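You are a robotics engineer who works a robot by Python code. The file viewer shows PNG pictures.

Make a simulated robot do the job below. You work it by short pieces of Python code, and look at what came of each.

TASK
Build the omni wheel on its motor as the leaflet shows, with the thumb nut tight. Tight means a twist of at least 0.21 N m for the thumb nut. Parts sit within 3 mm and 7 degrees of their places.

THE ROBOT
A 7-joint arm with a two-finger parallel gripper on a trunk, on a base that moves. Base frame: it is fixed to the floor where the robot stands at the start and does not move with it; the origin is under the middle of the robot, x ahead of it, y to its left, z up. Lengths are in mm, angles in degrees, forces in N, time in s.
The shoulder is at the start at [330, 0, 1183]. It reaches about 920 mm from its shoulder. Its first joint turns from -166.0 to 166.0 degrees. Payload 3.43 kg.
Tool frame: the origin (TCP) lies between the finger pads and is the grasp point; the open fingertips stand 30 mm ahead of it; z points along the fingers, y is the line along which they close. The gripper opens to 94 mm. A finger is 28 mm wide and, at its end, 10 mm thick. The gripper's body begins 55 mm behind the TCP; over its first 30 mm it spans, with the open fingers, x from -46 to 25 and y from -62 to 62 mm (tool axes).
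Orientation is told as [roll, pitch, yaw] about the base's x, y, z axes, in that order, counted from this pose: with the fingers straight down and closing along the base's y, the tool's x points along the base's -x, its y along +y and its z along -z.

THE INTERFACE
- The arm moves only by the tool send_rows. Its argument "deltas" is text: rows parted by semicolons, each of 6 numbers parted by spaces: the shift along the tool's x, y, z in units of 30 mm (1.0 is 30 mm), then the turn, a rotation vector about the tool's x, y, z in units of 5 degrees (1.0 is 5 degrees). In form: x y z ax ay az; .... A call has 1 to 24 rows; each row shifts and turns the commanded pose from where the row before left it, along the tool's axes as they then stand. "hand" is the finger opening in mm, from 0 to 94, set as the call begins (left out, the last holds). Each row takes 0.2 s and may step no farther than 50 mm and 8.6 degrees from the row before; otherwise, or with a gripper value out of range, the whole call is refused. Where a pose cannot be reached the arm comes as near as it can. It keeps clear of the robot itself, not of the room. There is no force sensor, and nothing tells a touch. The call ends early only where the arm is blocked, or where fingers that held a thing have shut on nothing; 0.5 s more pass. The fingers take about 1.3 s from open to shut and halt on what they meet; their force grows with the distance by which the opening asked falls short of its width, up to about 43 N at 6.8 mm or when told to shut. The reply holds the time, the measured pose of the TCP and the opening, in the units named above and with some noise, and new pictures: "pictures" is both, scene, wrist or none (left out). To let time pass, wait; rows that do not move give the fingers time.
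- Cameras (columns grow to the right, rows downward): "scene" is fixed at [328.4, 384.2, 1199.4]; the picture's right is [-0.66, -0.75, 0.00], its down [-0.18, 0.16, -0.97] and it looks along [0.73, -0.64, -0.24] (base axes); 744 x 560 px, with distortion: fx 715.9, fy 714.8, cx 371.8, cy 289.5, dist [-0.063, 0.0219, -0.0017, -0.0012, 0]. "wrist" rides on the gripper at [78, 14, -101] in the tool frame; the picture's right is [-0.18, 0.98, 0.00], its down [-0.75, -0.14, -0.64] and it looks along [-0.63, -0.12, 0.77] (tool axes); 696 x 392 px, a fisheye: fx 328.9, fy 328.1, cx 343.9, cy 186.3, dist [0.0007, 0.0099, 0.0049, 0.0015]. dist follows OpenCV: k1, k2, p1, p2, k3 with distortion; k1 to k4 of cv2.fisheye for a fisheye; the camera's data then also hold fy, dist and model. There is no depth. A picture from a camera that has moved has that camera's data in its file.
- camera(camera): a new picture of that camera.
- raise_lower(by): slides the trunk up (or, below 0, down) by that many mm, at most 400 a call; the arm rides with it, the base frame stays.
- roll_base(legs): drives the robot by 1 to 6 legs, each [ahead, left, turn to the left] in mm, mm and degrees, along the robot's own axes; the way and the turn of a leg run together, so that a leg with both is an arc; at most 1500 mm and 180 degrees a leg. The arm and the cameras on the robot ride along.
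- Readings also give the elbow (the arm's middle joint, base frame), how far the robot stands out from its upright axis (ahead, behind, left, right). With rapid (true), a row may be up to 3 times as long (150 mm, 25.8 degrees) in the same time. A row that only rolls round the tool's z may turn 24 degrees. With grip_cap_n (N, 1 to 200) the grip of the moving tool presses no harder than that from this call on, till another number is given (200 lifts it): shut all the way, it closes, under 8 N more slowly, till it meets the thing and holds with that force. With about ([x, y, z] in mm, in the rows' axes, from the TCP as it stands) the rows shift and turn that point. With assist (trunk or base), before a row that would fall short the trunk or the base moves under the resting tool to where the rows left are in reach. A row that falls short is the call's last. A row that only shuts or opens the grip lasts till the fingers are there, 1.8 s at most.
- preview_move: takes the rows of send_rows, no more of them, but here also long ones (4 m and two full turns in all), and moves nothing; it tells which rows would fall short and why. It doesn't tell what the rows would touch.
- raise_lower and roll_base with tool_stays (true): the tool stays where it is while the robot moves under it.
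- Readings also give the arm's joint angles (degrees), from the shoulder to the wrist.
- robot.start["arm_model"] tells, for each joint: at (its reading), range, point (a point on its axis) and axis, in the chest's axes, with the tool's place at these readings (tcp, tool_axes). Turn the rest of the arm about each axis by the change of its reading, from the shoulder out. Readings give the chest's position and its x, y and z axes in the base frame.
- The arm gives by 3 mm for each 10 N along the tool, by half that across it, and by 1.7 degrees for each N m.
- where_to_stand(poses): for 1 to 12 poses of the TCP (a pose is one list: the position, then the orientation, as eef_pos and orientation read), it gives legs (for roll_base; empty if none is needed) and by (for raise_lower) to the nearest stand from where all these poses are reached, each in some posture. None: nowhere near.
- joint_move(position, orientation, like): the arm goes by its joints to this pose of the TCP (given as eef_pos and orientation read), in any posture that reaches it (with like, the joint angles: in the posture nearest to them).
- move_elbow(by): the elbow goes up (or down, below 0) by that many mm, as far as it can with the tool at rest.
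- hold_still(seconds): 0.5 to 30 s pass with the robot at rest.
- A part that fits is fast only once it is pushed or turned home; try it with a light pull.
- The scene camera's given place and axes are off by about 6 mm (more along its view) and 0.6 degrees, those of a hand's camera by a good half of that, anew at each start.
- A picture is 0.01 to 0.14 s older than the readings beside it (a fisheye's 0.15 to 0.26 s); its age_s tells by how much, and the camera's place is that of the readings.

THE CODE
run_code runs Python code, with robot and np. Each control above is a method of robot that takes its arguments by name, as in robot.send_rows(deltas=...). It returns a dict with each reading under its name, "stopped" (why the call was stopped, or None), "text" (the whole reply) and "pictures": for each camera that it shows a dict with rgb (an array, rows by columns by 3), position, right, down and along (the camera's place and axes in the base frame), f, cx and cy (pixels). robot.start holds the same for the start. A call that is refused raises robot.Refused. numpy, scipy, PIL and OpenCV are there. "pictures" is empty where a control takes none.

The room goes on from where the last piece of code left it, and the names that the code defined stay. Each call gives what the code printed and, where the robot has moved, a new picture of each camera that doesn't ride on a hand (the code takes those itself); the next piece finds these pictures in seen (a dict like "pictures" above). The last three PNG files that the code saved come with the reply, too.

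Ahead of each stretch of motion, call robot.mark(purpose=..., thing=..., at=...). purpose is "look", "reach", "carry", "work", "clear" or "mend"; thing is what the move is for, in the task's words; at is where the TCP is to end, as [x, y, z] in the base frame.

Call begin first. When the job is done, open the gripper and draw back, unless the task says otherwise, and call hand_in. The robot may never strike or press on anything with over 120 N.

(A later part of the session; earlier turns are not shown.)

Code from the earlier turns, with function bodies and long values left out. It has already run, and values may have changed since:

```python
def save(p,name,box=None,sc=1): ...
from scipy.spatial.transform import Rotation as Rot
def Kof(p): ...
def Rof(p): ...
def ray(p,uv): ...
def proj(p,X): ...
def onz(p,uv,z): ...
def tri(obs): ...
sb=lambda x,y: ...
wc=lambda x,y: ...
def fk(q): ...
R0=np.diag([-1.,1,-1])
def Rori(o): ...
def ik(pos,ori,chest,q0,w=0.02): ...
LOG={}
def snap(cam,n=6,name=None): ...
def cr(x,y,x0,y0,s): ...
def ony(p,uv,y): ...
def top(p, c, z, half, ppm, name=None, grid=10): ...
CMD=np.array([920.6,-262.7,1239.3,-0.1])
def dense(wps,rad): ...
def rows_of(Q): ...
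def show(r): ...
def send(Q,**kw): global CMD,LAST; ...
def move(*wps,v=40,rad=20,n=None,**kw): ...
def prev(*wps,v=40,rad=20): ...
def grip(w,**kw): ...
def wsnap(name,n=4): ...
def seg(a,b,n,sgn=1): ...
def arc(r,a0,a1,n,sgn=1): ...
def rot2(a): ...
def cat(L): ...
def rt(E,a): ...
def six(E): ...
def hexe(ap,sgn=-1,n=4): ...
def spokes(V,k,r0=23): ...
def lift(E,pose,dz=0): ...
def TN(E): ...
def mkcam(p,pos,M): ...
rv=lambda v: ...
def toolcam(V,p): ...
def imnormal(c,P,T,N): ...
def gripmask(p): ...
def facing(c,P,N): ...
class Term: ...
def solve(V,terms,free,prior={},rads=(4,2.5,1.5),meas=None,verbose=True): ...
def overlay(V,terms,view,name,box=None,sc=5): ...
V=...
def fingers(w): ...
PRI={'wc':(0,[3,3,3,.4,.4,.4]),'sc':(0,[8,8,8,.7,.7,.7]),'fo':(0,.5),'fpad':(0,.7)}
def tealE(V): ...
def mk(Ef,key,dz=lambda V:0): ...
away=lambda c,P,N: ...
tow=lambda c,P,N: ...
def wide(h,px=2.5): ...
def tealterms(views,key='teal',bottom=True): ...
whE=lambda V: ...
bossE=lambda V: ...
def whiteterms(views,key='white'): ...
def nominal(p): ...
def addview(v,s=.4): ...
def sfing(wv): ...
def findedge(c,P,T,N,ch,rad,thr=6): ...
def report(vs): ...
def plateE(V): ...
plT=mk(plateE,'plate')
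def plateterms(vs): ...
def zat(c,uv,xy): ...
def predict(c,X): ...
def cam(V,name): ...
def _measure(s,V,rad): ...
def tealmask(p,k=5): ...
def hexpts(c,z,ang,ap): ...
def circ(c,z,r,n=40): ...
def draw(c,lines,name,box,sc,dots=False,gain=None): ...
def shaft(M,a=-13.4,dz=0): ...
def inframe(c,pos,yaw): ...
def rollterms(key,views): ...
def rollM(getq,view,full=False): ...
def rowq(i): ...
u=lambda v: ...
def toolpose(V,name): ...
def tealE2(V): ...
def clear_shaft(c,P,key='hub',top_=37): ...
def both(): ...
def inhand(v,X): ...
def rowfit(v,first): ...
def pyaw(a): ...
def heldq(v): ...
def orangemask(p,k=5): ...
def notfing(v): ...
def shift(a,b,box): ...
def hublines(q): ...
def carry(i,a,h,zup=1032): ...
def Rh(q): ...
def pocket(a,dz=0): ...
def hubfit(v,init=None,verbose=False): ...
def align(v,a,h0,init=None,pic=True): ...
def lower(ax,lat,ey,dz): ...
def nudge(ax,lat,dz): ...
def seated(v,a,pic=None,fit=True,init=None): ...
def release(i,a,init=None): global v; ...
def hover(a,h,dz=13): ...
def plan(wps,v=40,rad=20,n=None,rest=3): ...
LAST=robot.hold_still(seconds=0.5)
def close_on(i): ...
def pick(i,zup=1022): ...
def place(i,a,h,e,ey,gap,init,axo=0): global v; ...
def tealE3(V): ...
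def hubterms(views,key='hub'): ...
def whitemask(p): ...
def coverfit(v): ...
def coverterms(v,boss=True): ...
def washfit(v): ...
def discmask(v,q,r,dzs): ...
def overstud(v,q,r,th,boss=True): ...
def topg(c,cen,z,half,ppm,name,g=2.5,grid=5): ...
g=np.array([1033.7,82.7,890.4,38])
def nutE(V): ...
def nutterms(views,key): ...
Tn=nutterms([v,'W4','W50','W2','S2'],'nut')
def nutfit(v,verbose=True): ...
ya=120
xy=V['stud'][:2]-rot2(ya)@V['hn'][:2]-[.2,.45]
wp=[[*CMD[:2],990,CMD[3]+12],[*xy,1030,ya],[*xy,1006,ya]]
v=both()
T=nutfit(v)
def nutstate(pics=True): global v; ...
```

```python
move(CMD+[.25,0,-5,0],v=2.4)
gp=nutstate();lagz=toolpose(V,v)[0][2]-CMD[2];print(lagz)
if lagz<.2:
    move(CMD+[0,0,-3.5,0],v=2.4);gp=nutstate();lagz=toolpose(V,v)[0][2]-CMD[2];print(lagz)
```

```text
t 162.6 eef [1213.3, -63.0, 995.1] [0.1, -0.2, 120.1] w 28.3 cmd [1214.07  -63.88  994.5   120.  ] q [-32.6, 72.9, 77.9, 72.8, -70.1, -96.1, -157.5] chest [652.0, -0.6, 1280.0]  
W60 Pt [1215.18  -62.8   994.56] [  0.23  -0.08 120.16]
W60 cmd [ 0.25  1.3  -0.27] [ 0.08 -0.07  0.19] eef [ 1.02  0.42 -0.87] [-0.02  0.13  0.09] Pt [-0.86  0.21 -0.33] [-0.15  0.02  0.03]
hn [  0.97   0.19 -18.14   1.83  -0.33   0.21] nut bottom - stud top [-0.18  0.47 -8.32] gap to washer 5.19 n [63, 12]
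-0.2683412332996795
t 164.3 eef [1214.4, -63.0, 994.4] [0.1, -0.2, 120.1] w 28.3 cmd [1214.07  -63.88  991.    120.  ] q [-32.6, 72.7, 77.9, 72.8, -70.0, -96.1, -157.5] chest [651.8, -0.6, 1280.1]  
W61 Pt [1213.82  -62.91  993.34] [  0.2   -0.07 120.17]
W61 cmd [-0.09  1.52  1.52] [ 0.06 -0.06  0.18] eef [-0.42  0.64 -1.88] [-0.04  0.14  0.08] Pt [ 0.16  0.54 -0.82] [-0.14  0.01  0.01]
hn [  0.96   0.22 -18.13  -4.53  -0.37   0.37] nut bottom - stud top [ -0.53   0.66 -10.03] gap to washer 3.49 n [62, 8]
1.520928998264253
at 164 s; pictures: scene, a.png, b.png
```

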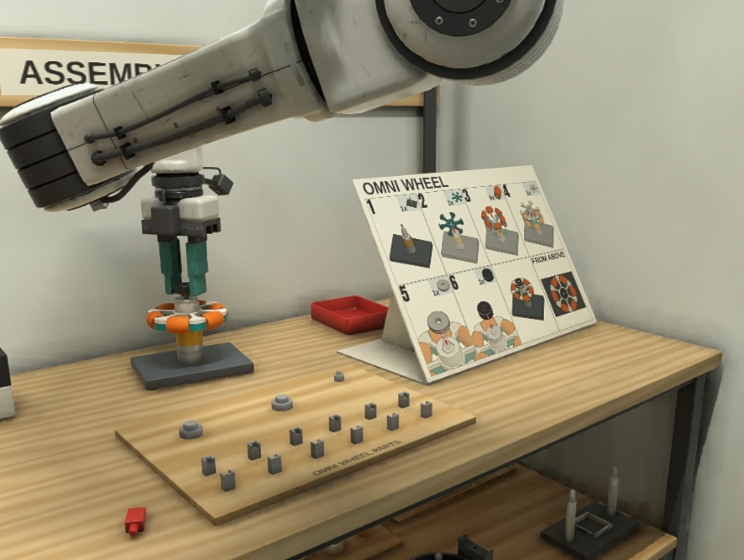

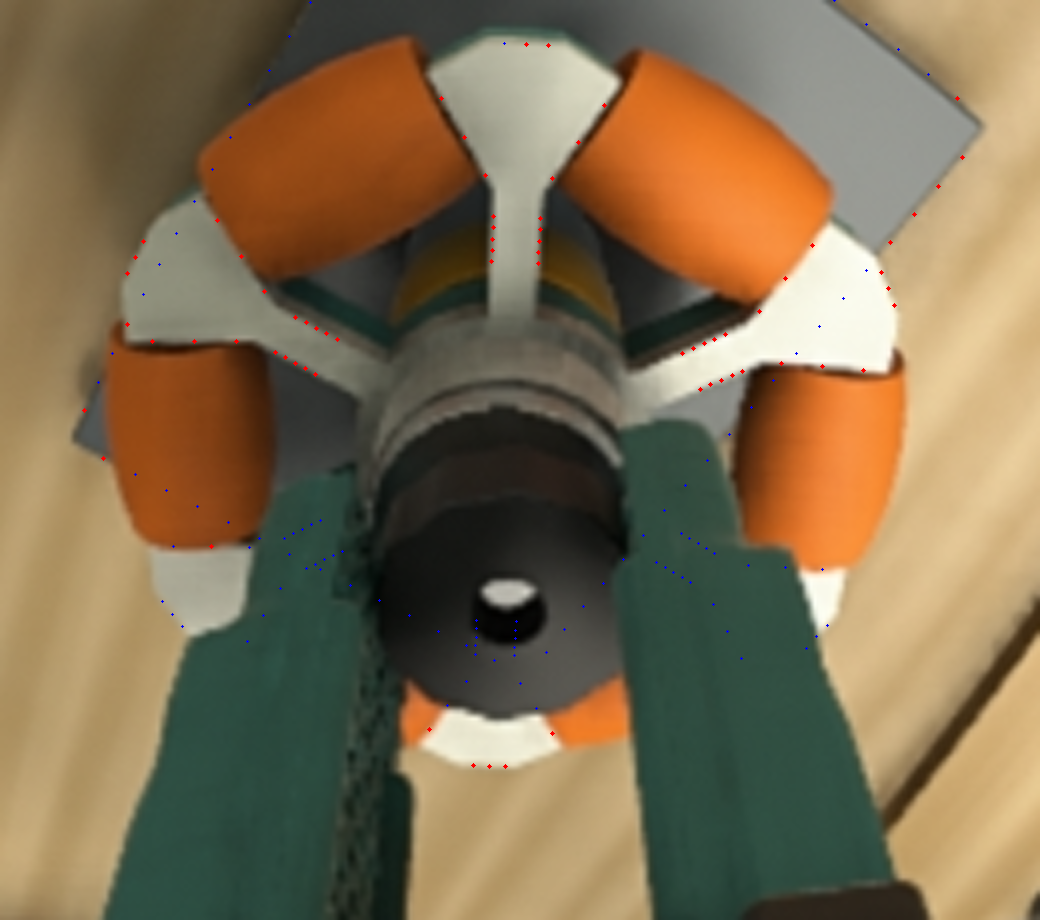

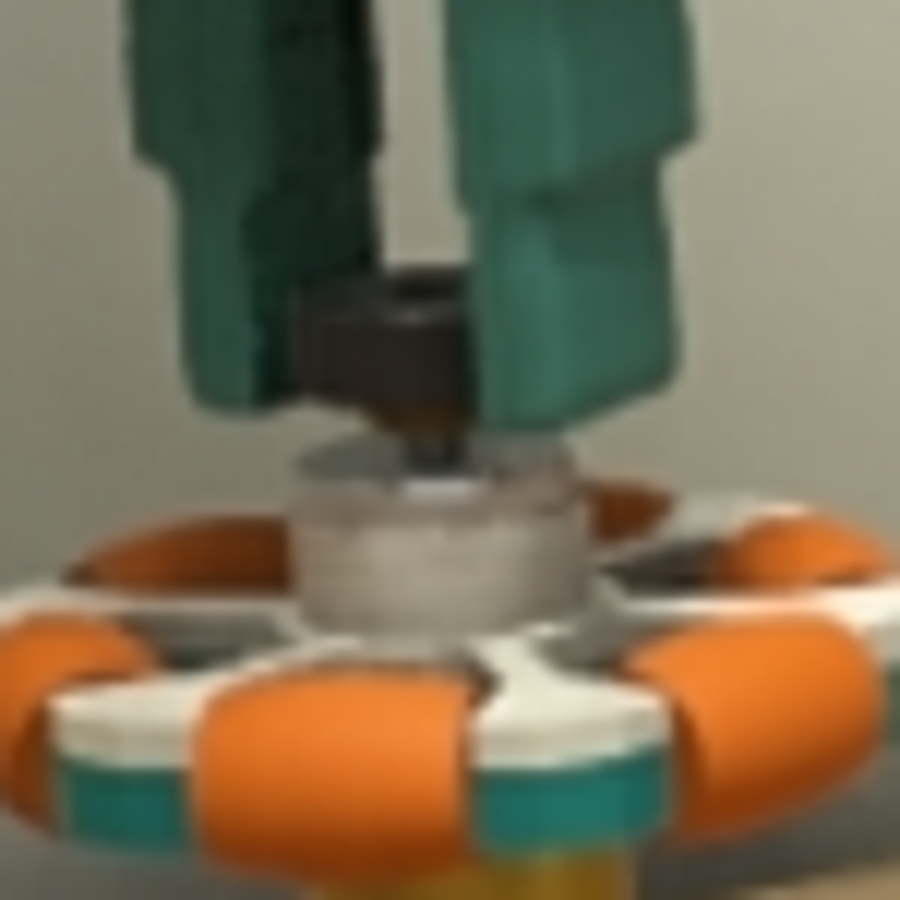

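```python
def roll(deg,off=(0,0),vmax=22,rest=2,pre=0,check=False,**kw):
    # deg<0: clockwise from above
    global CMD,LAST
    for m in range(1,30):
        w=np.array([min(1,(i+1)/2.2,(m-i-.3)/2.2) for i in range(m)])
        if w.sum()/w.max()*vmax>=abs(deg): break
    st=w/w.sum()*deg
    rows='; '.join(['0 0 0 0 0 0']*pre+['0 0 0 0 0 %.5f'%(-s/5) for s in st]+['0 0 0 0 0 0']*rest)
    if check: print(robot.preview_move(deltas=rows)['text']);return
    if np.any(off): kw['about']=[-off[0],off[1],0]
    r=robot.send_rows(deltas=rows,**kw);LAST=r
    ax=CMD[:2]+rot2(CMD[3])@off;CMD=np.r_[ax-rot2(CMD[3]+deg)@off,CMD[2],CMD[3]+deg];show(r)
    if r['stopped']: print(r['text']);raise RuntimeError('stopped')
roll(-320,check=True)
robot.mark(purpose='work',thing='thumb nut',at=[1213.6,-63.1,989.5])
roll(-133,(1.05,0),vmax=18)
gp=nutstate()
```

```text
every row is in reach
t 166.6 eef [1213.4, -61.3, 993.2] [0.3, -0.2, -13.0] w 28.3 cmd [1212.52  -62.73  991.    -13.  ] q [-33.4, 78.4, 86.6, 73.1, -77.6, -89.8, -26.4] chest [652.6, -1.1, 1279.9]  
W62 Pt [1213.45  -61.08  993.33] [  0.26  -0.21 -13.11]
W62 cmd [0.81 0.23 1.38] [ 0.19 -0.11  0.1 ] eef [-0.07 -1.21 -0.82] [-0.11  0.09  0.1 ] Pt [-0.12 -1.43 -0.94] [-0.07  0.1   0.21]
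hn [  0.89   0.11 -18.13   0.6   -0.46   0.04] nut bottom - stud top [  0.52  -0.21 -10.16] gap to washer 3.36 n [64, 19]
at 167 s; pictures: scene, a.png, b.png
```

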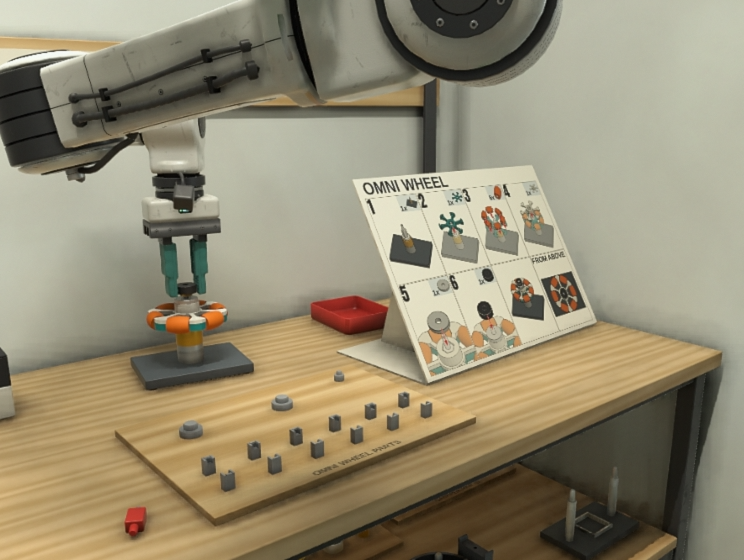

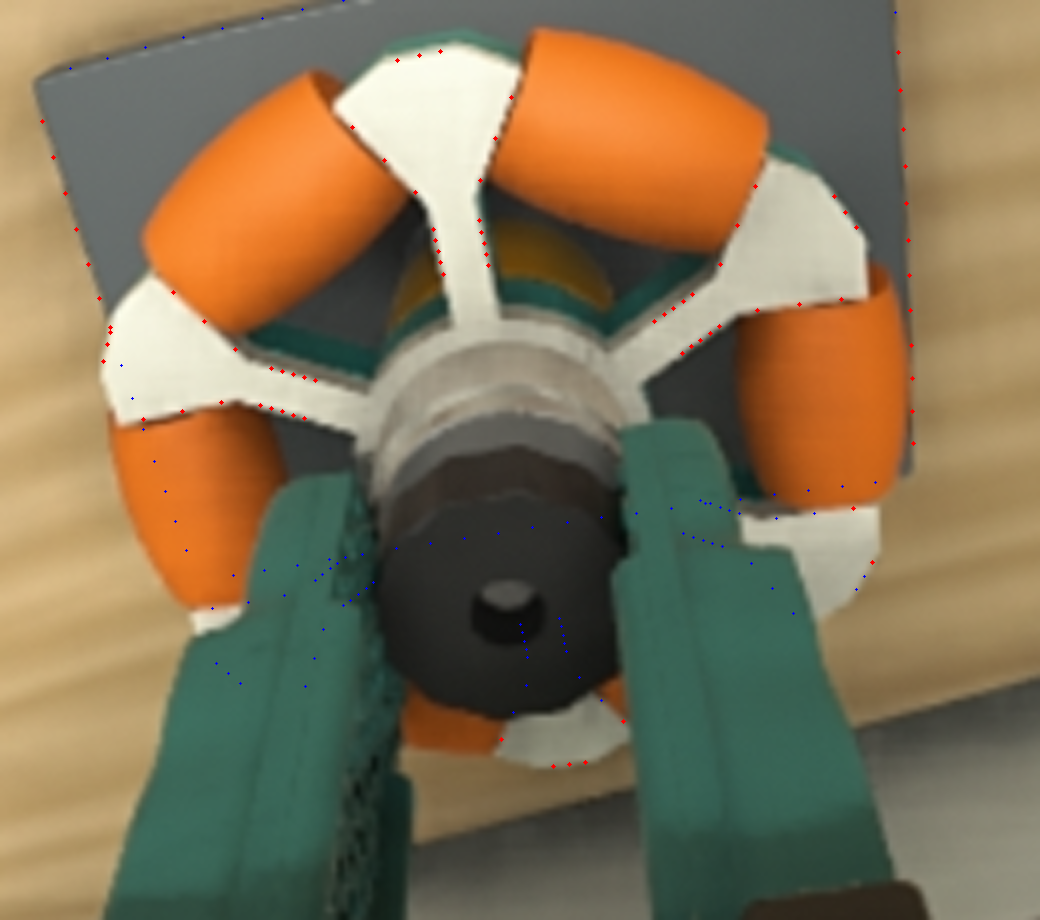

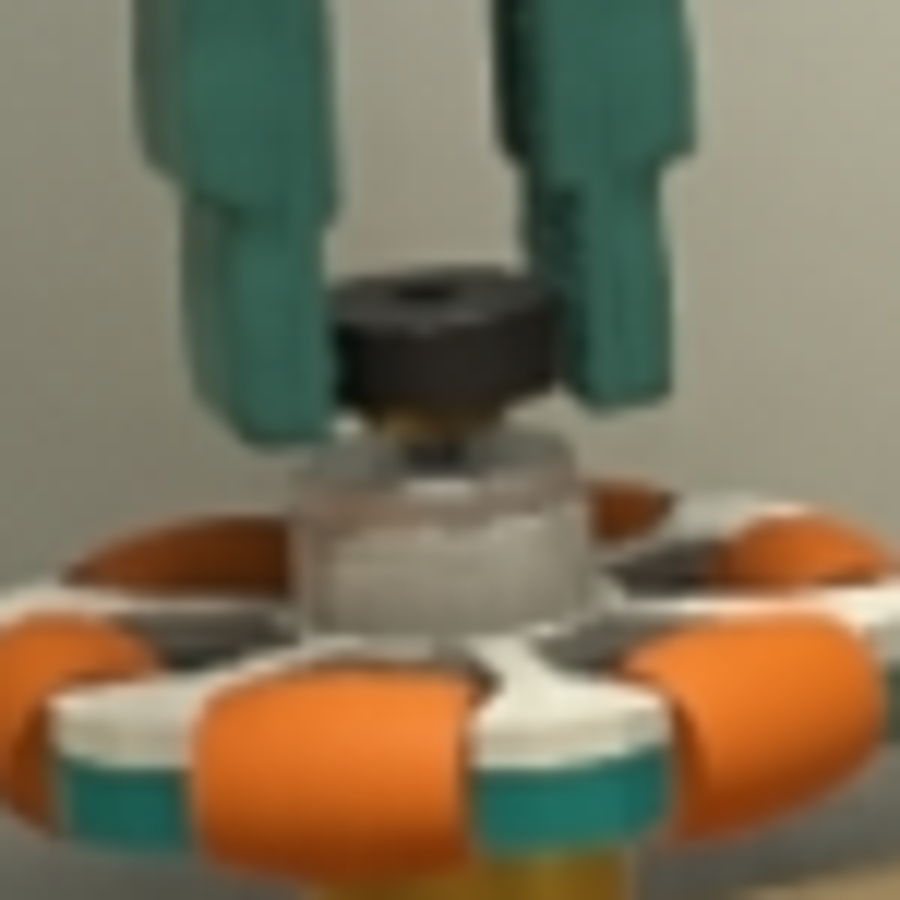

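```python
roll(-187,(1.05,0),vmax=20)
gp=nutstate()
def studdepth(v):
    # far edge of the stud's top, seen in the nut's hole -> depth below the nut's top
    V['hs']=np.r_[V['hn'][:2],V['hn'][2]-V.get('sd',4.8)];V['sd']=V.get('sd',4.8)
    m=lambda V:TN(lift(arc(V['str'],-60,60,13),[V['hn'][0],V['hn'][1],V['hn'][2]-V['sd'],0]))
    T=[Term('H'+v,m,(.33,.33,.33),thr=4,mask=False)];solve(V,T,['sd'],rads=(2.5,1.5),verbose=False);return round(V['sd'],2)
for k in('W61','W62',v): nutfit(k,False);print(k,studdepth(k))
```

```text
t 169.3 eef [1213.5, -61.5, 993.1] [0.1, -0.1, 159.8] w 28.3 cmd [1214.53  -63.33  991.   -200.  ] q [-33.1, 82.3, 92.6, 72.2, -83.7, -85.2, 160.7] chest [650.6, 0.1, 1280.4]  
W63 Pt [1214.98  -61.99  993.99] [  0.23  -0.11 159.72]
W63 cmd [-0.48  1.2   0.6 ] [  0.16  -0.07 360.  ] eef [ 0.55 -0.63 -1.5 ] [0.06 0.03 0.2 ] Pt [-0.93 -0.14 -2.38] [-0.07  0.04  0.28]
hn [  1.05   0.16 -18.15  -3.99  -0.25  -0.02] nut bottom - stud top [ -0.84   0.31 -10.96] gap to washer 2.56 n [64, 19]
W61 6.31
W62 5.66
W63 5.21
at 169 s; pictures: scene, a.png, b.png
```

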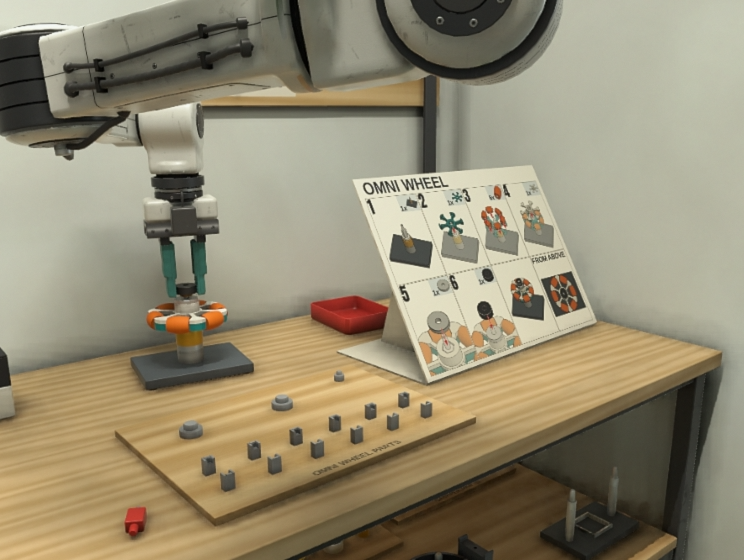

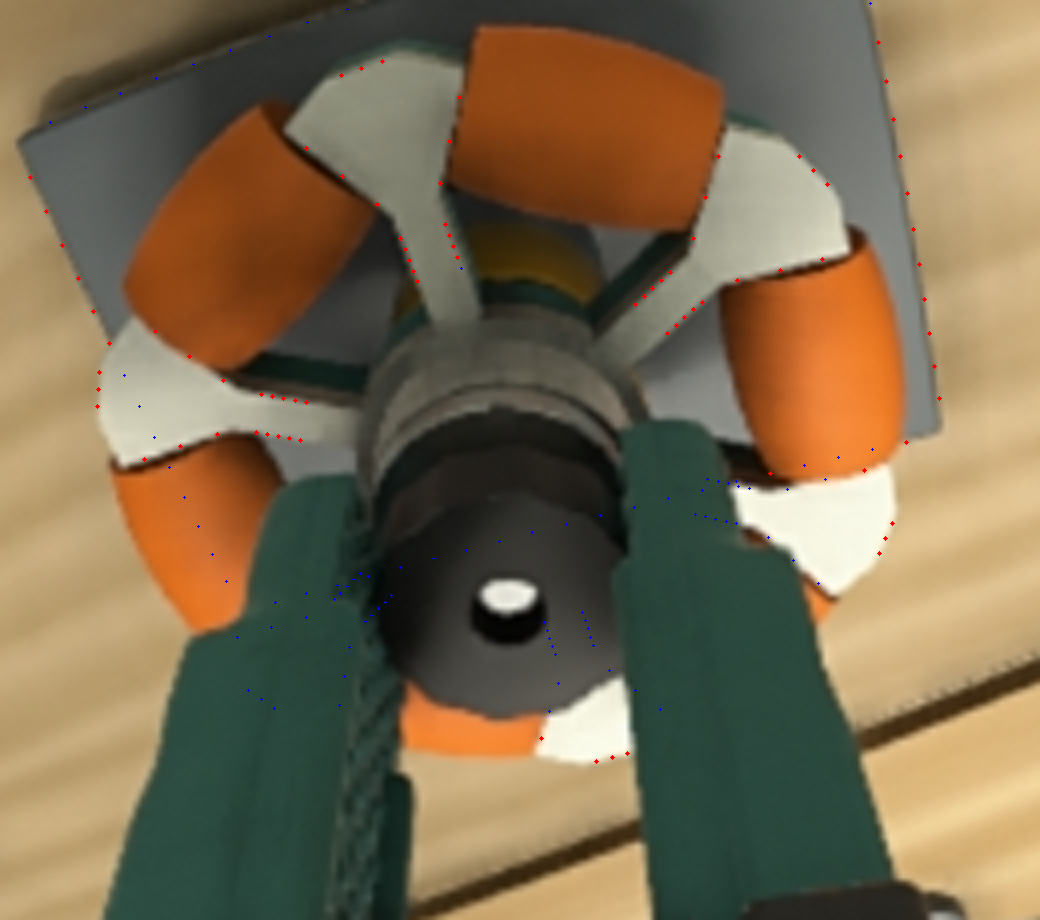

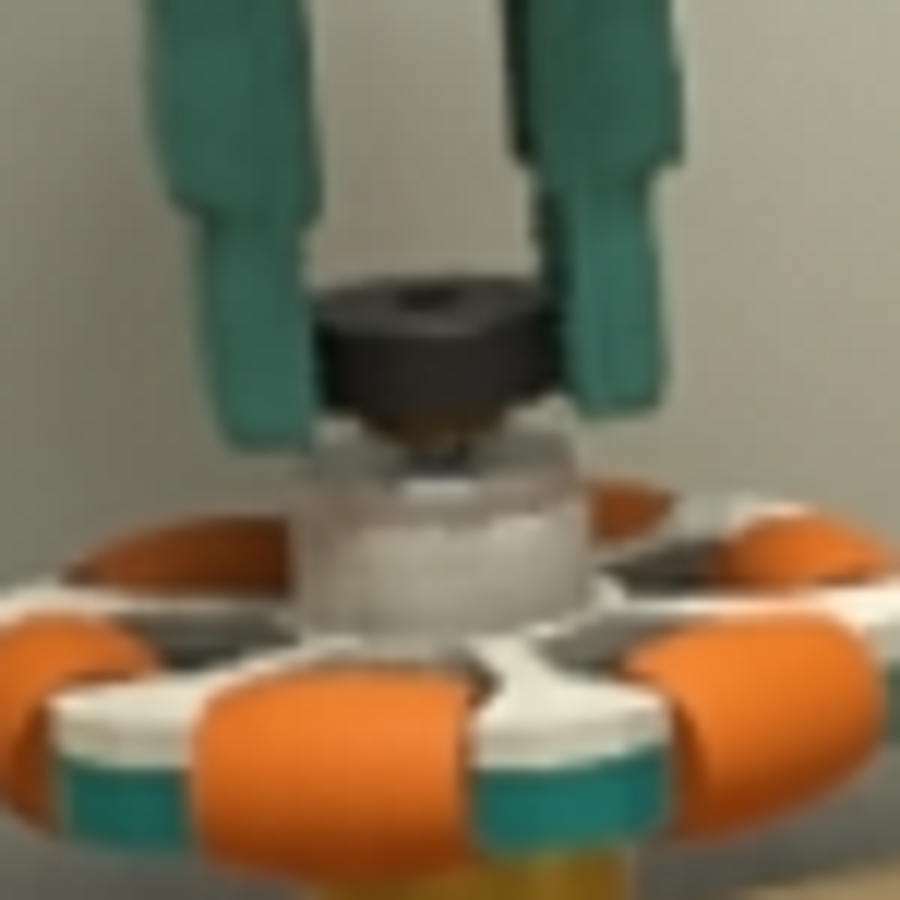

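```python
AX=np.array([1213.55,-63.05])
def rollrows(deg,vmax):
    for m in range(1,30):
        w=np.array([min(1,(i+1)/2.2,(m-i-.3)/2.2) for i in range(m)])
        if w.sum()/w.max()*vmax>=abs(deg): break
    return ['0 0 0 0 0 %.5f'%(-s/5) for s in w/w.sum()*deg]
Z='0 0 0 0 0 0'
def raw(rows,new,**kw):
    global CMD,LAST
    r=robot.send_rows(deltas='; '.join(rows),**kw);LAST=r;CMD=np.array(new,float);show(r)
    if r['stopped']: print(r['text']);raise RuntimeError('stopped')
def windback(deg,dz=0):
    q=np.r_[AX,CMD[2]+dz,CMD[3]];sh=rows_of(np.array([CMD,q])) if np.abs(q-CMD).max()>.05 else []
    t=robot.preview_move(deltas='; '.join(sh+rollrows(deg,23.5)))['text'];assert 'every row' in t,t
    grip(40);assert LAST['gripper_width']>37
    raw(sh+rollrows(deg,23.5),q+[0,0,0,deg])
def stroke(deg,dz,vmax=21):
    q=CMD+[0,0,dz,0];raw((rows_of(np.array([CMD,q])) if dz else [])+rollrows(deg,vmax)+[Z,Z],q+[0,0,0,deg])
windback(330)
grip(0,grip_cap_n=12)
V['hn'][2]=-16.5;gp=nutstate(False);print('depth',studdepth(v))
stroke(-330,-.9)
gp=nutstate();print('depth',studdepth(v))
```

```text
t 170.1 eef [1214.0, -62.5, 991.9] [0.1, -0.1, 159.8] w 40.3 cmd [1214.53  -63.33  991.   -200.  ] q [-33.1, 82.1, 92.6, 72.2, -83.4, -85.1, 160.6] chest [650.7, 0.2, 1280.3]  
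t 173.9 eef [1214.0, -62.3, 990.3] [0.2, 0.1, 130.2] w 40.3 cmd [1213.55  -63.05  991.    130.  ] q [-32.8, 72.1, 77.5, 73.1, -69.2, -96.2, -167.5] chest [650.7, 0.1, 1280.0]  
t 175.7 eef [1214.5, -62.2, 990.4] [0.1, 0.0, 129.7] w 28.4 cmd [1213.55  -63.05  991.    130.  ] q [-32.7, 72.1, 77.5, 72.9, -69.2, -96.3, -167.0] chest [650.7, 0.1, 1279.9]  
W64 Pt [1213.04  -62.58  989.77] [  0.1   -0.07 129.8 ]
W64 cmd [ 0.35  0.77 -1.08] [ 0.01 -0.01 -0.15] eef [-0.6  -0.08 -0.48] [-0.09 -0.01  0.15] Pt [0.86 0.3  0.15] [-0.09  0.06  0.05]
hn [  1.1    0.15 -16.55  -4.05   0.05   0.61] nut bottom - stud top [ -0.71   0.76 -11.05] gap to washer 2.47 n [62, 6]
depth 5.21
t 180.0 eef [1213.4, -63.1, 989.7] [-0.1, 0.0, 159.9] w 28.4 cmd [1213.55  -63.05  990.1  -200.  ] q [-33.1, 82.2, 93.0, 72.3, -83.4, -84.7, 160.5] chest [652.2, -0.9, 1282.1]  
W65 Pt [1213.83  -62.07  988.32] [ -0.03  -0.01 159.67]
W65 cmd [ 0.38  0.95 -1.28] [ -0.06   0.01 359.96] eef [ 0.53  1.   -0.88] [0.04 0.01 0.06] Pt [ 0.1  -0.03  0.5 ] [-0.03  0.02  0.29]
hn [  0.98   0.11 -16.55   3.08  -0.31   0.23] nut bottom - stud top [ -0.8    0.46 -12.15] gap to washer 1.37 n [63, 17]
depth 4.07
at 180 s; pictures: scene, a.png, b.png
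```

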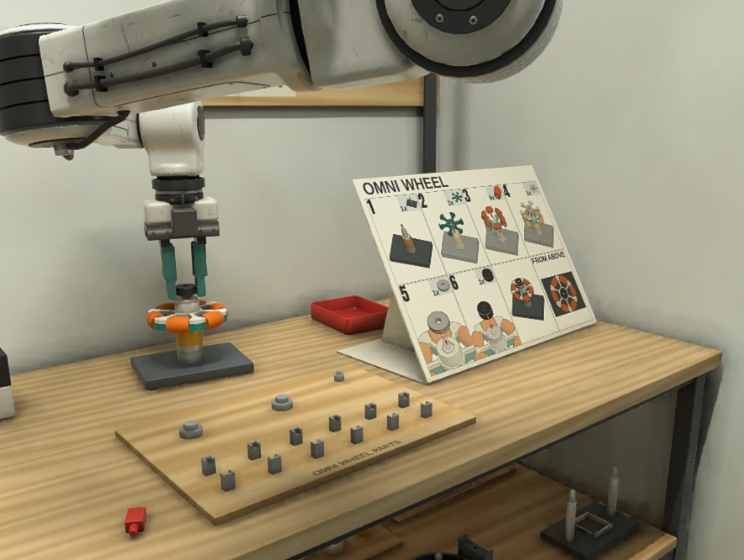

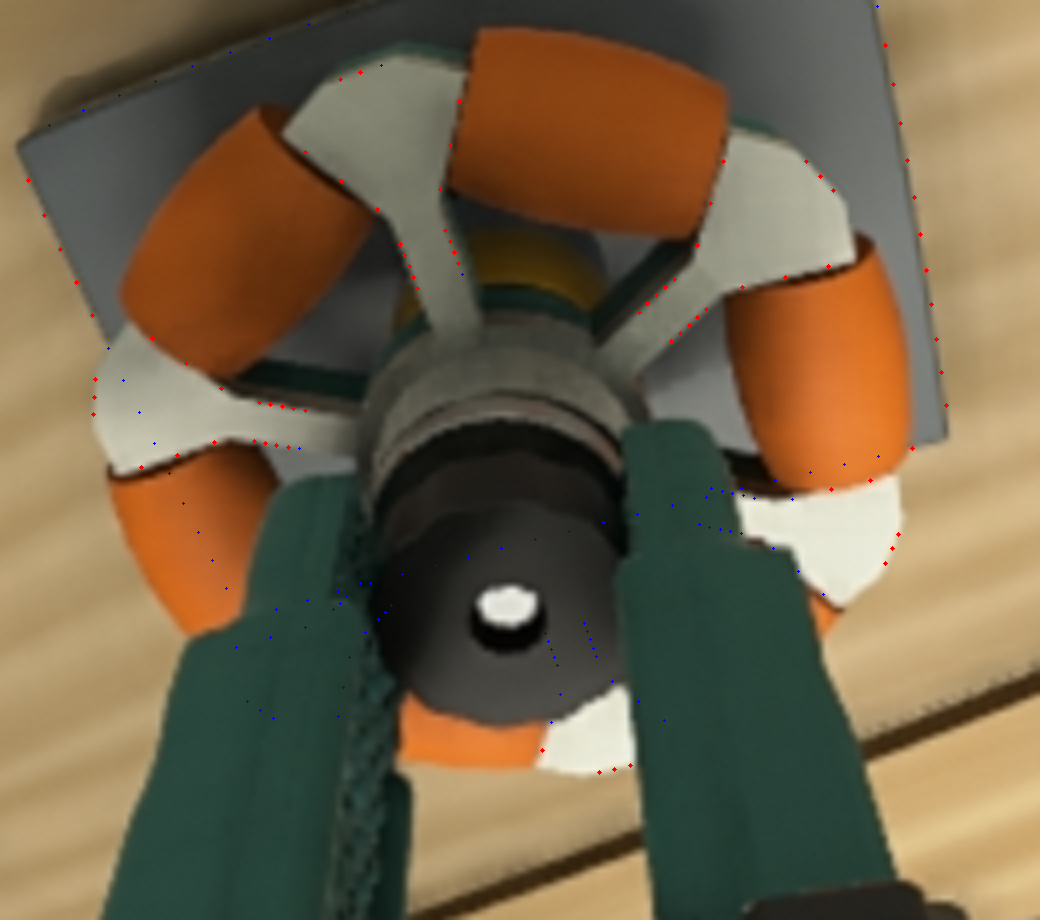

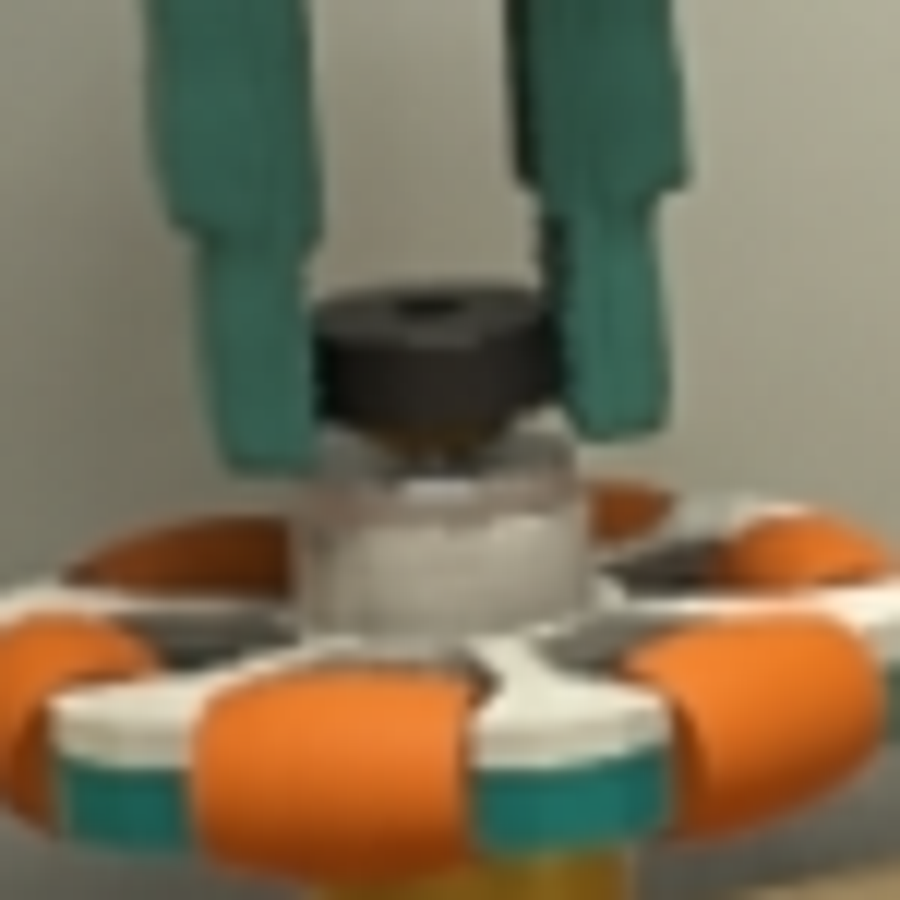

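```python
windback(330,1.3)
grip(0,grip_cap_n=12)
stroke(-330,-1.0)
V['hn'][2]=-17.3;V['sd']=3
gp=nutstate();print('depth',studdepth(v))
```

```text
t 181.4 eef [1213.2, -61.3, 990.9] [-0.1, 0.0, 159.9] w 39.7 cmd [1213.55  -63.05  990.1  -200.  ] q [-33.2, 82.2, 93.0, 72.6, -83.4, -84.8, 160.3] chest [652.1, -0.9, 1282.2]  
t 185.2 eef [1214.1, -62.6, 991.6] [0.2, 0.0, 130.0] w 39.7 cmd [1213.55  -63.05  991.4   130.  ] q [-32.8, 72.6, 78.1, 73.0, -69.9, -95.7, -167.5] chest [651.7, 0.1, 1279.1]  
t 186.6 eef [1214.3, -62.7, 991.7] [0.1, 0.1, 129.6] w 28.5 cmd [1213.55  -63.05  991.4   130.  ] q [-32.8, 72.5, 78.1, 73.0, -69.9, -95.7, -167.1] chest [651.9, -0.1, 1279.0]  
t 190.9 eef [1215.0, -63.4, 988.6] [-0.1, 0.1, 159.7] w 28.5 cmd [1213.55  -63.05  990.4  -200.  ] q [-33.1, 82.1, 92.9, 72.3, -83.2, -84.8, 160.5] chest [652.2, -0.9, 1281.3]  
W66 Pt [1214.49  -62.52  989.88] [ -0.06   0.03 159.57]
W66 cmd [ 0.44  0.82 -1.15] [ -0.12   0.03 359.82] eef [-1.01  1.17  0.65] [-0.02 -0.07  0.12] Pt [-0.5   0.29 -0.62] [-0.06  0.01  0.26]
hn [  0.56   0.2  -17.35  -5.51   0.07   0.38] nut bottom - stud top [ -0.35   0.13 -12.52] gap to washer 1.0 n [64, 18]
depth 2.92
at 191 s; pictures: scene, a.png, b.png
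```

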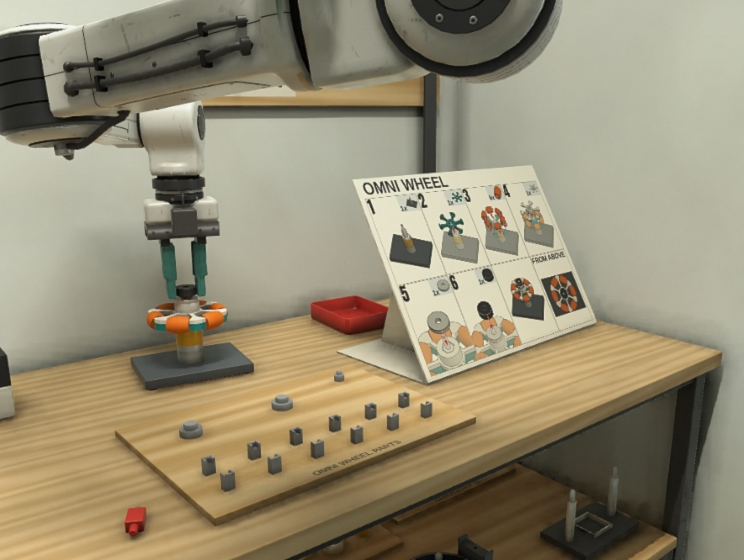

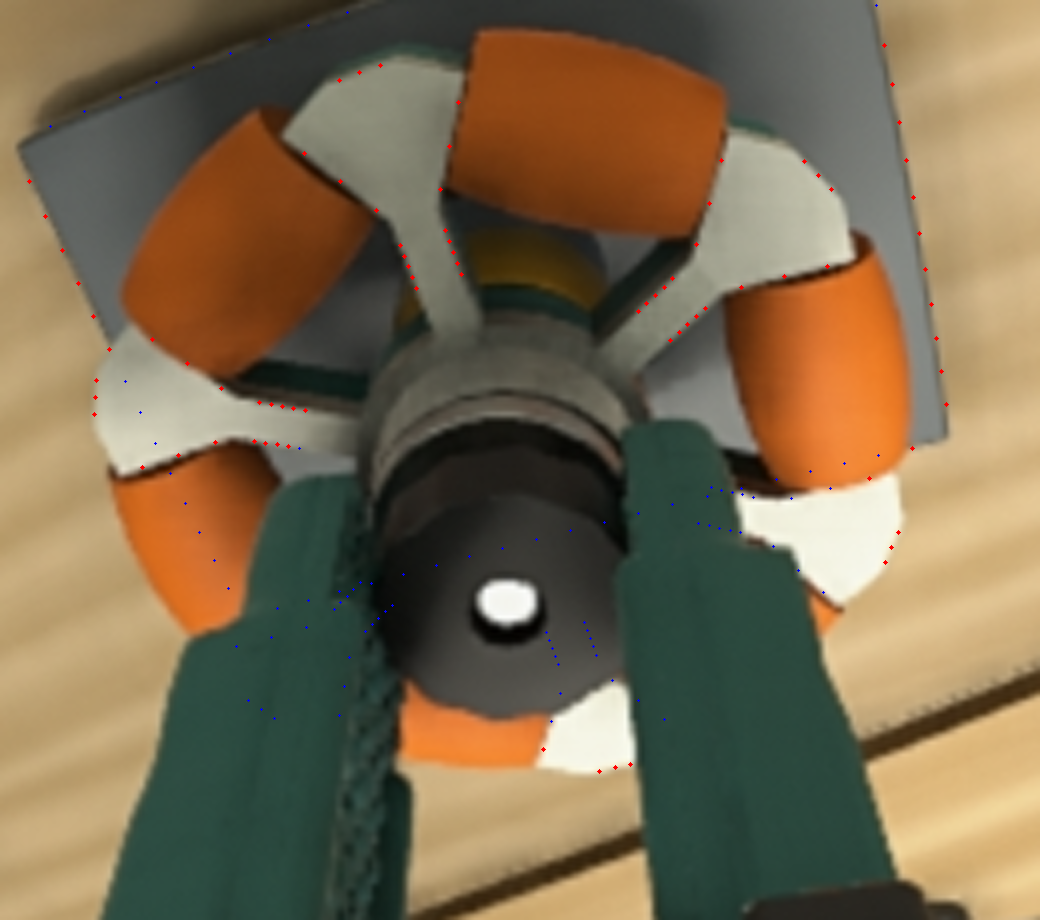

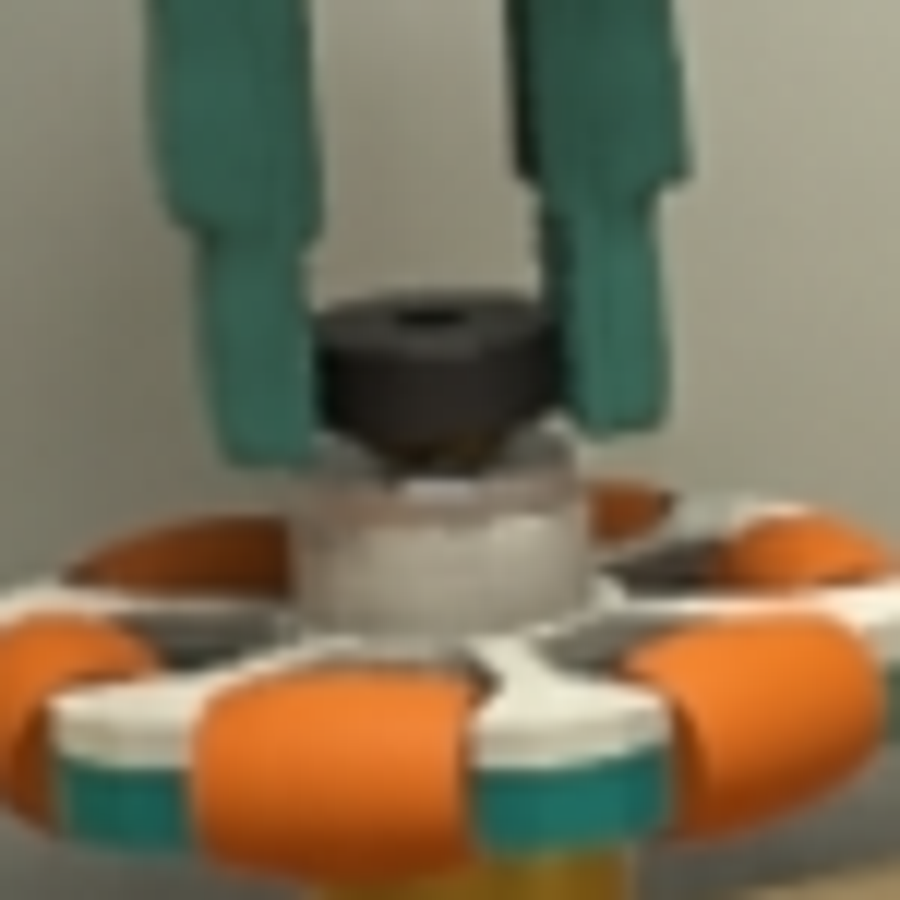

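```python
def lobes(v):
    c=cam(V,'H'+v);A=np.r_[np.arange(-48,49,2.)];E=arc(14.9,-48,48,49);P,T,N=TN(lift(E,[*V['hn'][:3],0]))
    uu,n,ok=findedge(c,P,T,N,None,2.5,2);X=onz(c,uu,V['hn'][2])-V['hn'][:3];r=np.hypot(X[:,0],X[:,1]);a=np.arctan2(X[:,1],X[:,0])
    E=arc(14.9,135,225,46);P,T,N=TN(lift(E,[*V['hn'][:3],0],-11))
    u2,n,ok2=findedge(c,P,T,N,None,2.5,2);X=onz(c,u2,V['hn'][2]-11)-V['hn'][:3];r2=np.hypot(X[:,0],X[:,1]);a2=np.arctan2(-X[:,1],-X[:,0])
    out=[]
    for rr,aa,o in((r,a,ok),(r2,a2,ok2)):
        if o.sum()<15: out.append(None);continue
        M_=np.c_[np.ones(len(aa)),aa,aa**2,np.cos(12*aa),np.sin(12*aa)][o];k=np.linalg.lstsq(M_,rr[o],rcond=None)[0]
        out.append((round(float(np.degrees(np.arctan2(-k[4],-k[3]))/12),1),round(float(np.hypot(k[3],k[4])),2)))
    return out
def twist(pics=False):
    global v
    v=both();nutfit(v,False);discmask(v,V['hn'],15.5,(0,-15));Tc=coverterms(v,False)[:1]+[Term(v,plT,None,away,thr=8)]
    solve(V,Tc,['d'+v],{'d'+v:(0,[.7,.7,2,.1,.1,2])},rads=(4,3,2,1.2),verbose=False)
    R_=toolpose(V,v)[1];yv=Rot.from_matrix(R_@R0).as_euler('xyz',degrees=True)[2];wr=lambda a:round(float((a+180)%360-180),2)
    yp=Rot.from_matrix(LOG[v]['Rt']@R0).as_euler('xyz',degrees=True)[2]
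    o=dict(yaw=CMD[3],lag_vis=wr(yv-CMD[3]),lag_eef=wr(LAST['orientation'][2]-CMD[3]),lag_cam=wr(yp-CMD[3]),depth=studdepth(v),w=LAST['gripper_width'],flats=lobes(v),n=[int(t.ok.sum()) for t in Tc]);print(o)
    if pics: overlay(V,Tc,v,'a.png',(220,0,480,230),4);save(LOG['S'+v[1:]],'b.png',(125,260,260,395),7)
    return o
for k in('W62','W63','W66'): print(k,lobes(k))
windback(330,0.3)
grip(0,grip_cap_n=8);V['hn'][2]=-17.4
o=twist();d0=o['depth']
for k,dg in enumerate((-140,-70,-60,-60)):
    stroke(dg,-.5 if k==0 else 0,vmax=16);o=twist(True)
    if d0-o['depth']<.55*abs(dg)/360*1.25 or o['lag_vis']>.35 or o['w']>28.9 or o['n'][0]<45: print('resistance');break
    d0=o['depth']
```

```text
W62 [(-0.2, 0.28), (0.9, 0.3)]
W63 [(0.2, 0.3), (0.9, 0.32)]
W66 [(-0.3, 0.29), (-0.1, 0.32)]
t 191.9 eef [1212.7, -62.0, 991.0] [-0.1, 0.0, 159.6] w 39.5 cmd [1213.55  -63.05  990.4  -200.  ] q [-33.1, 82.2, 92.9, 72.6, -83.3, -84.9, 160.4] chest [652.1, -1.0, 1281.3]  
t 195.8 eef [1214.4, -62.6, 991.9] [0.3, -0.2, 129.9] w 39.5 cmd [1213.55  -63.05  990.7   130.  ] q [-32.7, 73.0, 78.6, 72.7, -70.4, -95.6, -167.5] chest [651.6, 0.4, 1279.4]  
t 197.2 eef [1214.4, -62.6, 991.9] [0.2, -0.2, 129.9] w 28.9 cmd [1213.55  -63.05  990.7   130.  ] q [-32.7, 72.9, 78.6, 72.8, -70.3, -95.6, -167.4] chest [651.7, 0.3, 1279.4]  
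W67 Pt [1214.    -62.74  991.16] [  0.11  -0.29 129.87]
{'yaw': np.float64(130.0), 'lag_vis': -0.04, 'lag_eef': -0.1, 'lag_cam': -0.13, 'depth': 2.87, 'w': 28.9, 'flats': [(0.7, 0.38), (-0.1, 0.29)], 'n': [60, 5]}
t 200.1 eef [1213.9, -62.4, 991.4] [0.0, 0.0, -10.2] w 28.9 cmd [1213.55  -63.05  990.2   -10.  ] q [-33.3, 78.6, 87.3, 72.7, -78.2, -89.1, -29.0] chest [651.5, 0.3, 1279.7]  
W68 Pt [1212.94  -60.9   990.24] [ -0.    -0.03 -10.18]
{'yaw': np.float64(-10.0), 'lag_vis': -0.14, 'lag_eef': -0.2, 'lag_cam': -0.18, 'depth': 2.22, 'w': 28.9, 'flats': [(0.8, 0.34), (-1.1, 0.27)], 'n': [63, 19]}
t 201.8 eef [1213.1, -61.9, 990.2] [0.0, 0.1, -80.2] w 28.9 cmd [1213.55  -63.05  990.2   -80.  ] q [-33.2, 80.2, 89.8, 72.4, -80.6, -87.3, 40.7] chest [650.7, -0.4, 1281.1]  
W69 Pt [1213.95  -61.72  990.52] [ -0.08  -0.08 -80.17]
{'yaw': np.float64(-80.0), 'lag_vis': -0.03, 'lag_eef': -0.2, 'lag_cam': -0.17, 'depth': 2.08, 'w': 28.9, 'flats': [(0.1, 0.41), (-0.5, 0.28)], 'n': [62, 6]}
t 203.5 eef [1213.2, -62.1, 990.0] [-0.1, 0.1, -140.3] w 28.9 cmd [1213.55  -63.05  990.2  -140.  ] q [-33.1, 81.3, 91.6, 72.4, -82.0, -85.9, 100.5] chest [651.3, -1.7, 1281.7]  
W70 Pt [1214.37  -62.32  989.43] [  -0.13    0.15 -140.42]
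{'yaw': np.float64(-140.0), 'lag_vis': -0.12, 'lag_eef': -0.3, 'lag_cam': -0.42, 'depth': 2.05, 'w': 28.9, 'flats': [(-0.4, 0.38), (-0.3, 0.26)], 'n': [64, 14]}
resistance
at 204 s; pictures: scene, a.png, b.png
```

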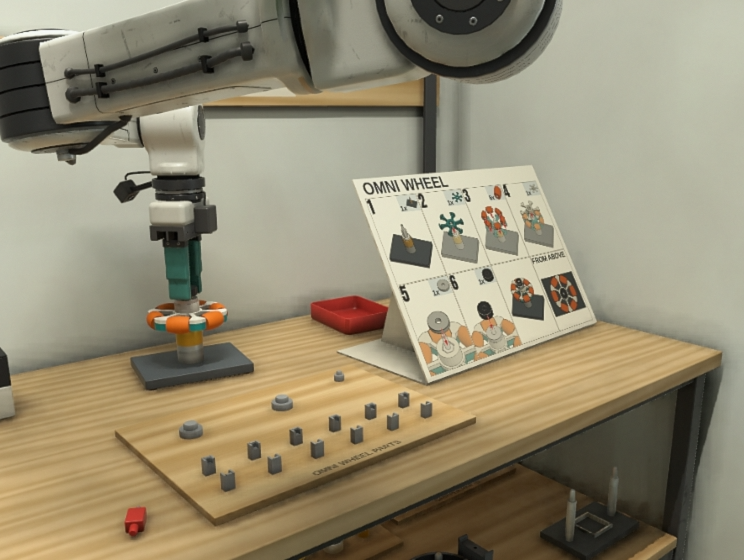

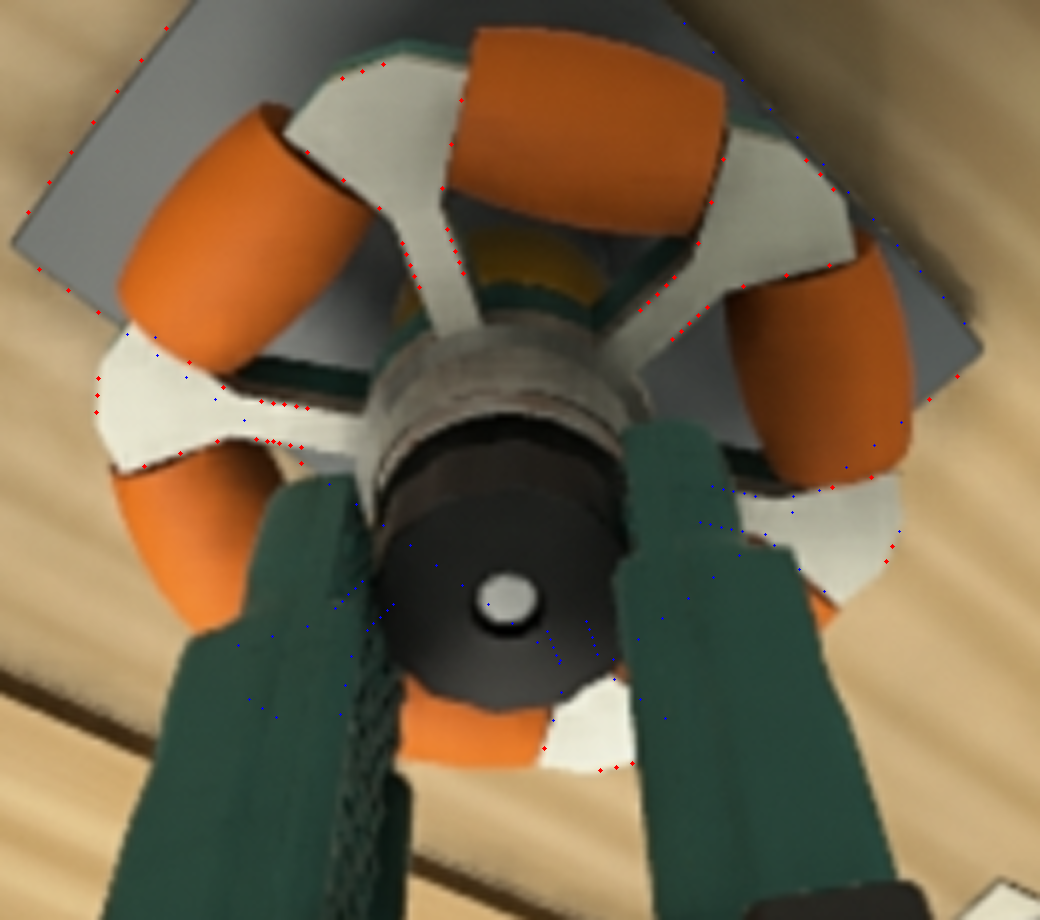

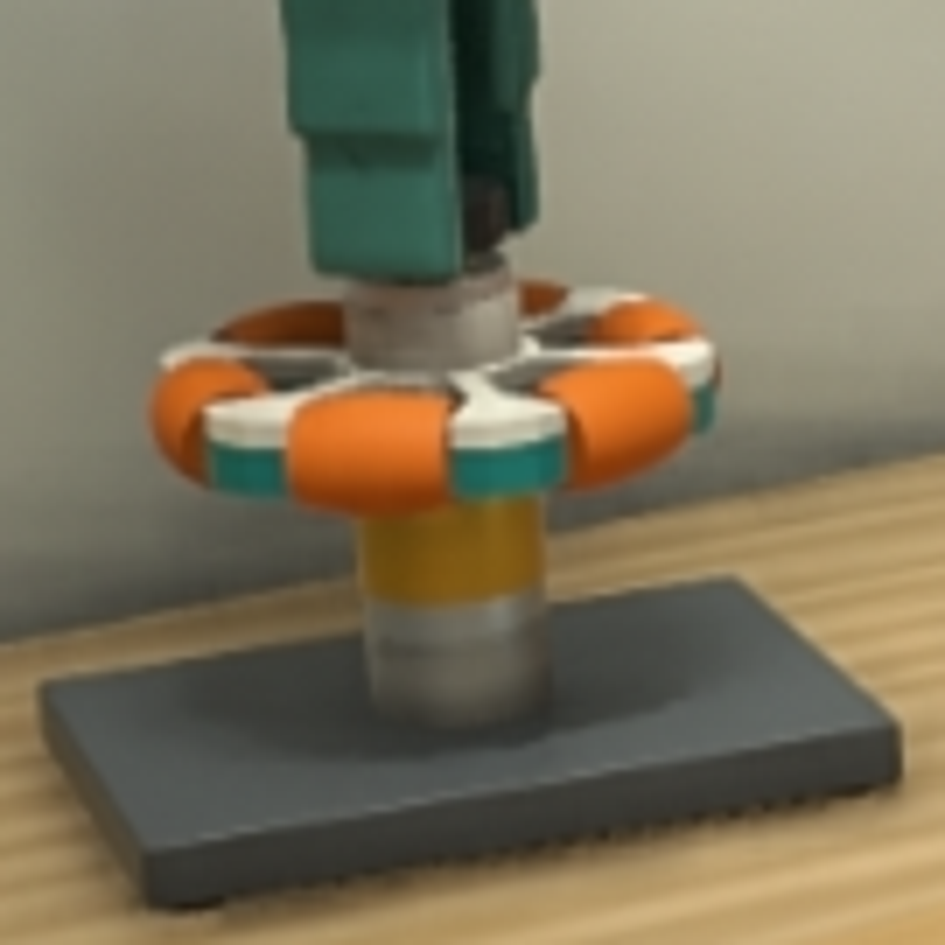

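```python
stroke(-65,-.2,vmax=14);o=twist(True)
```

```text
t 205.6 eef [1213.2, -62.3, 989.8] [-0.2, 0.0, 154.5] w 28.9 cmd [1213.55  -63.05  990.   -205.  ] q [-33.1, 82.6, 93.5, 72.4, -83.8, -84.4, 165.5] chest [651.3, -1.7, 1281.8]  
W71 Pt [1213.36  -63.07  989.92] [ -0.06  -0.01 154.5 ]
{'yaw': np.float64(-205.0), 'lag_vis': -0.24, 'lag_eef': -0.5, 'lag_cam': -0.5, 'depth': 1.67, 'w': 28.9, 'flats': [(1.0, 0.33), (-0.5, 0.25)], 'n': [64, 17]}
at 206 s; pictures: scene, a.png, b.png
```

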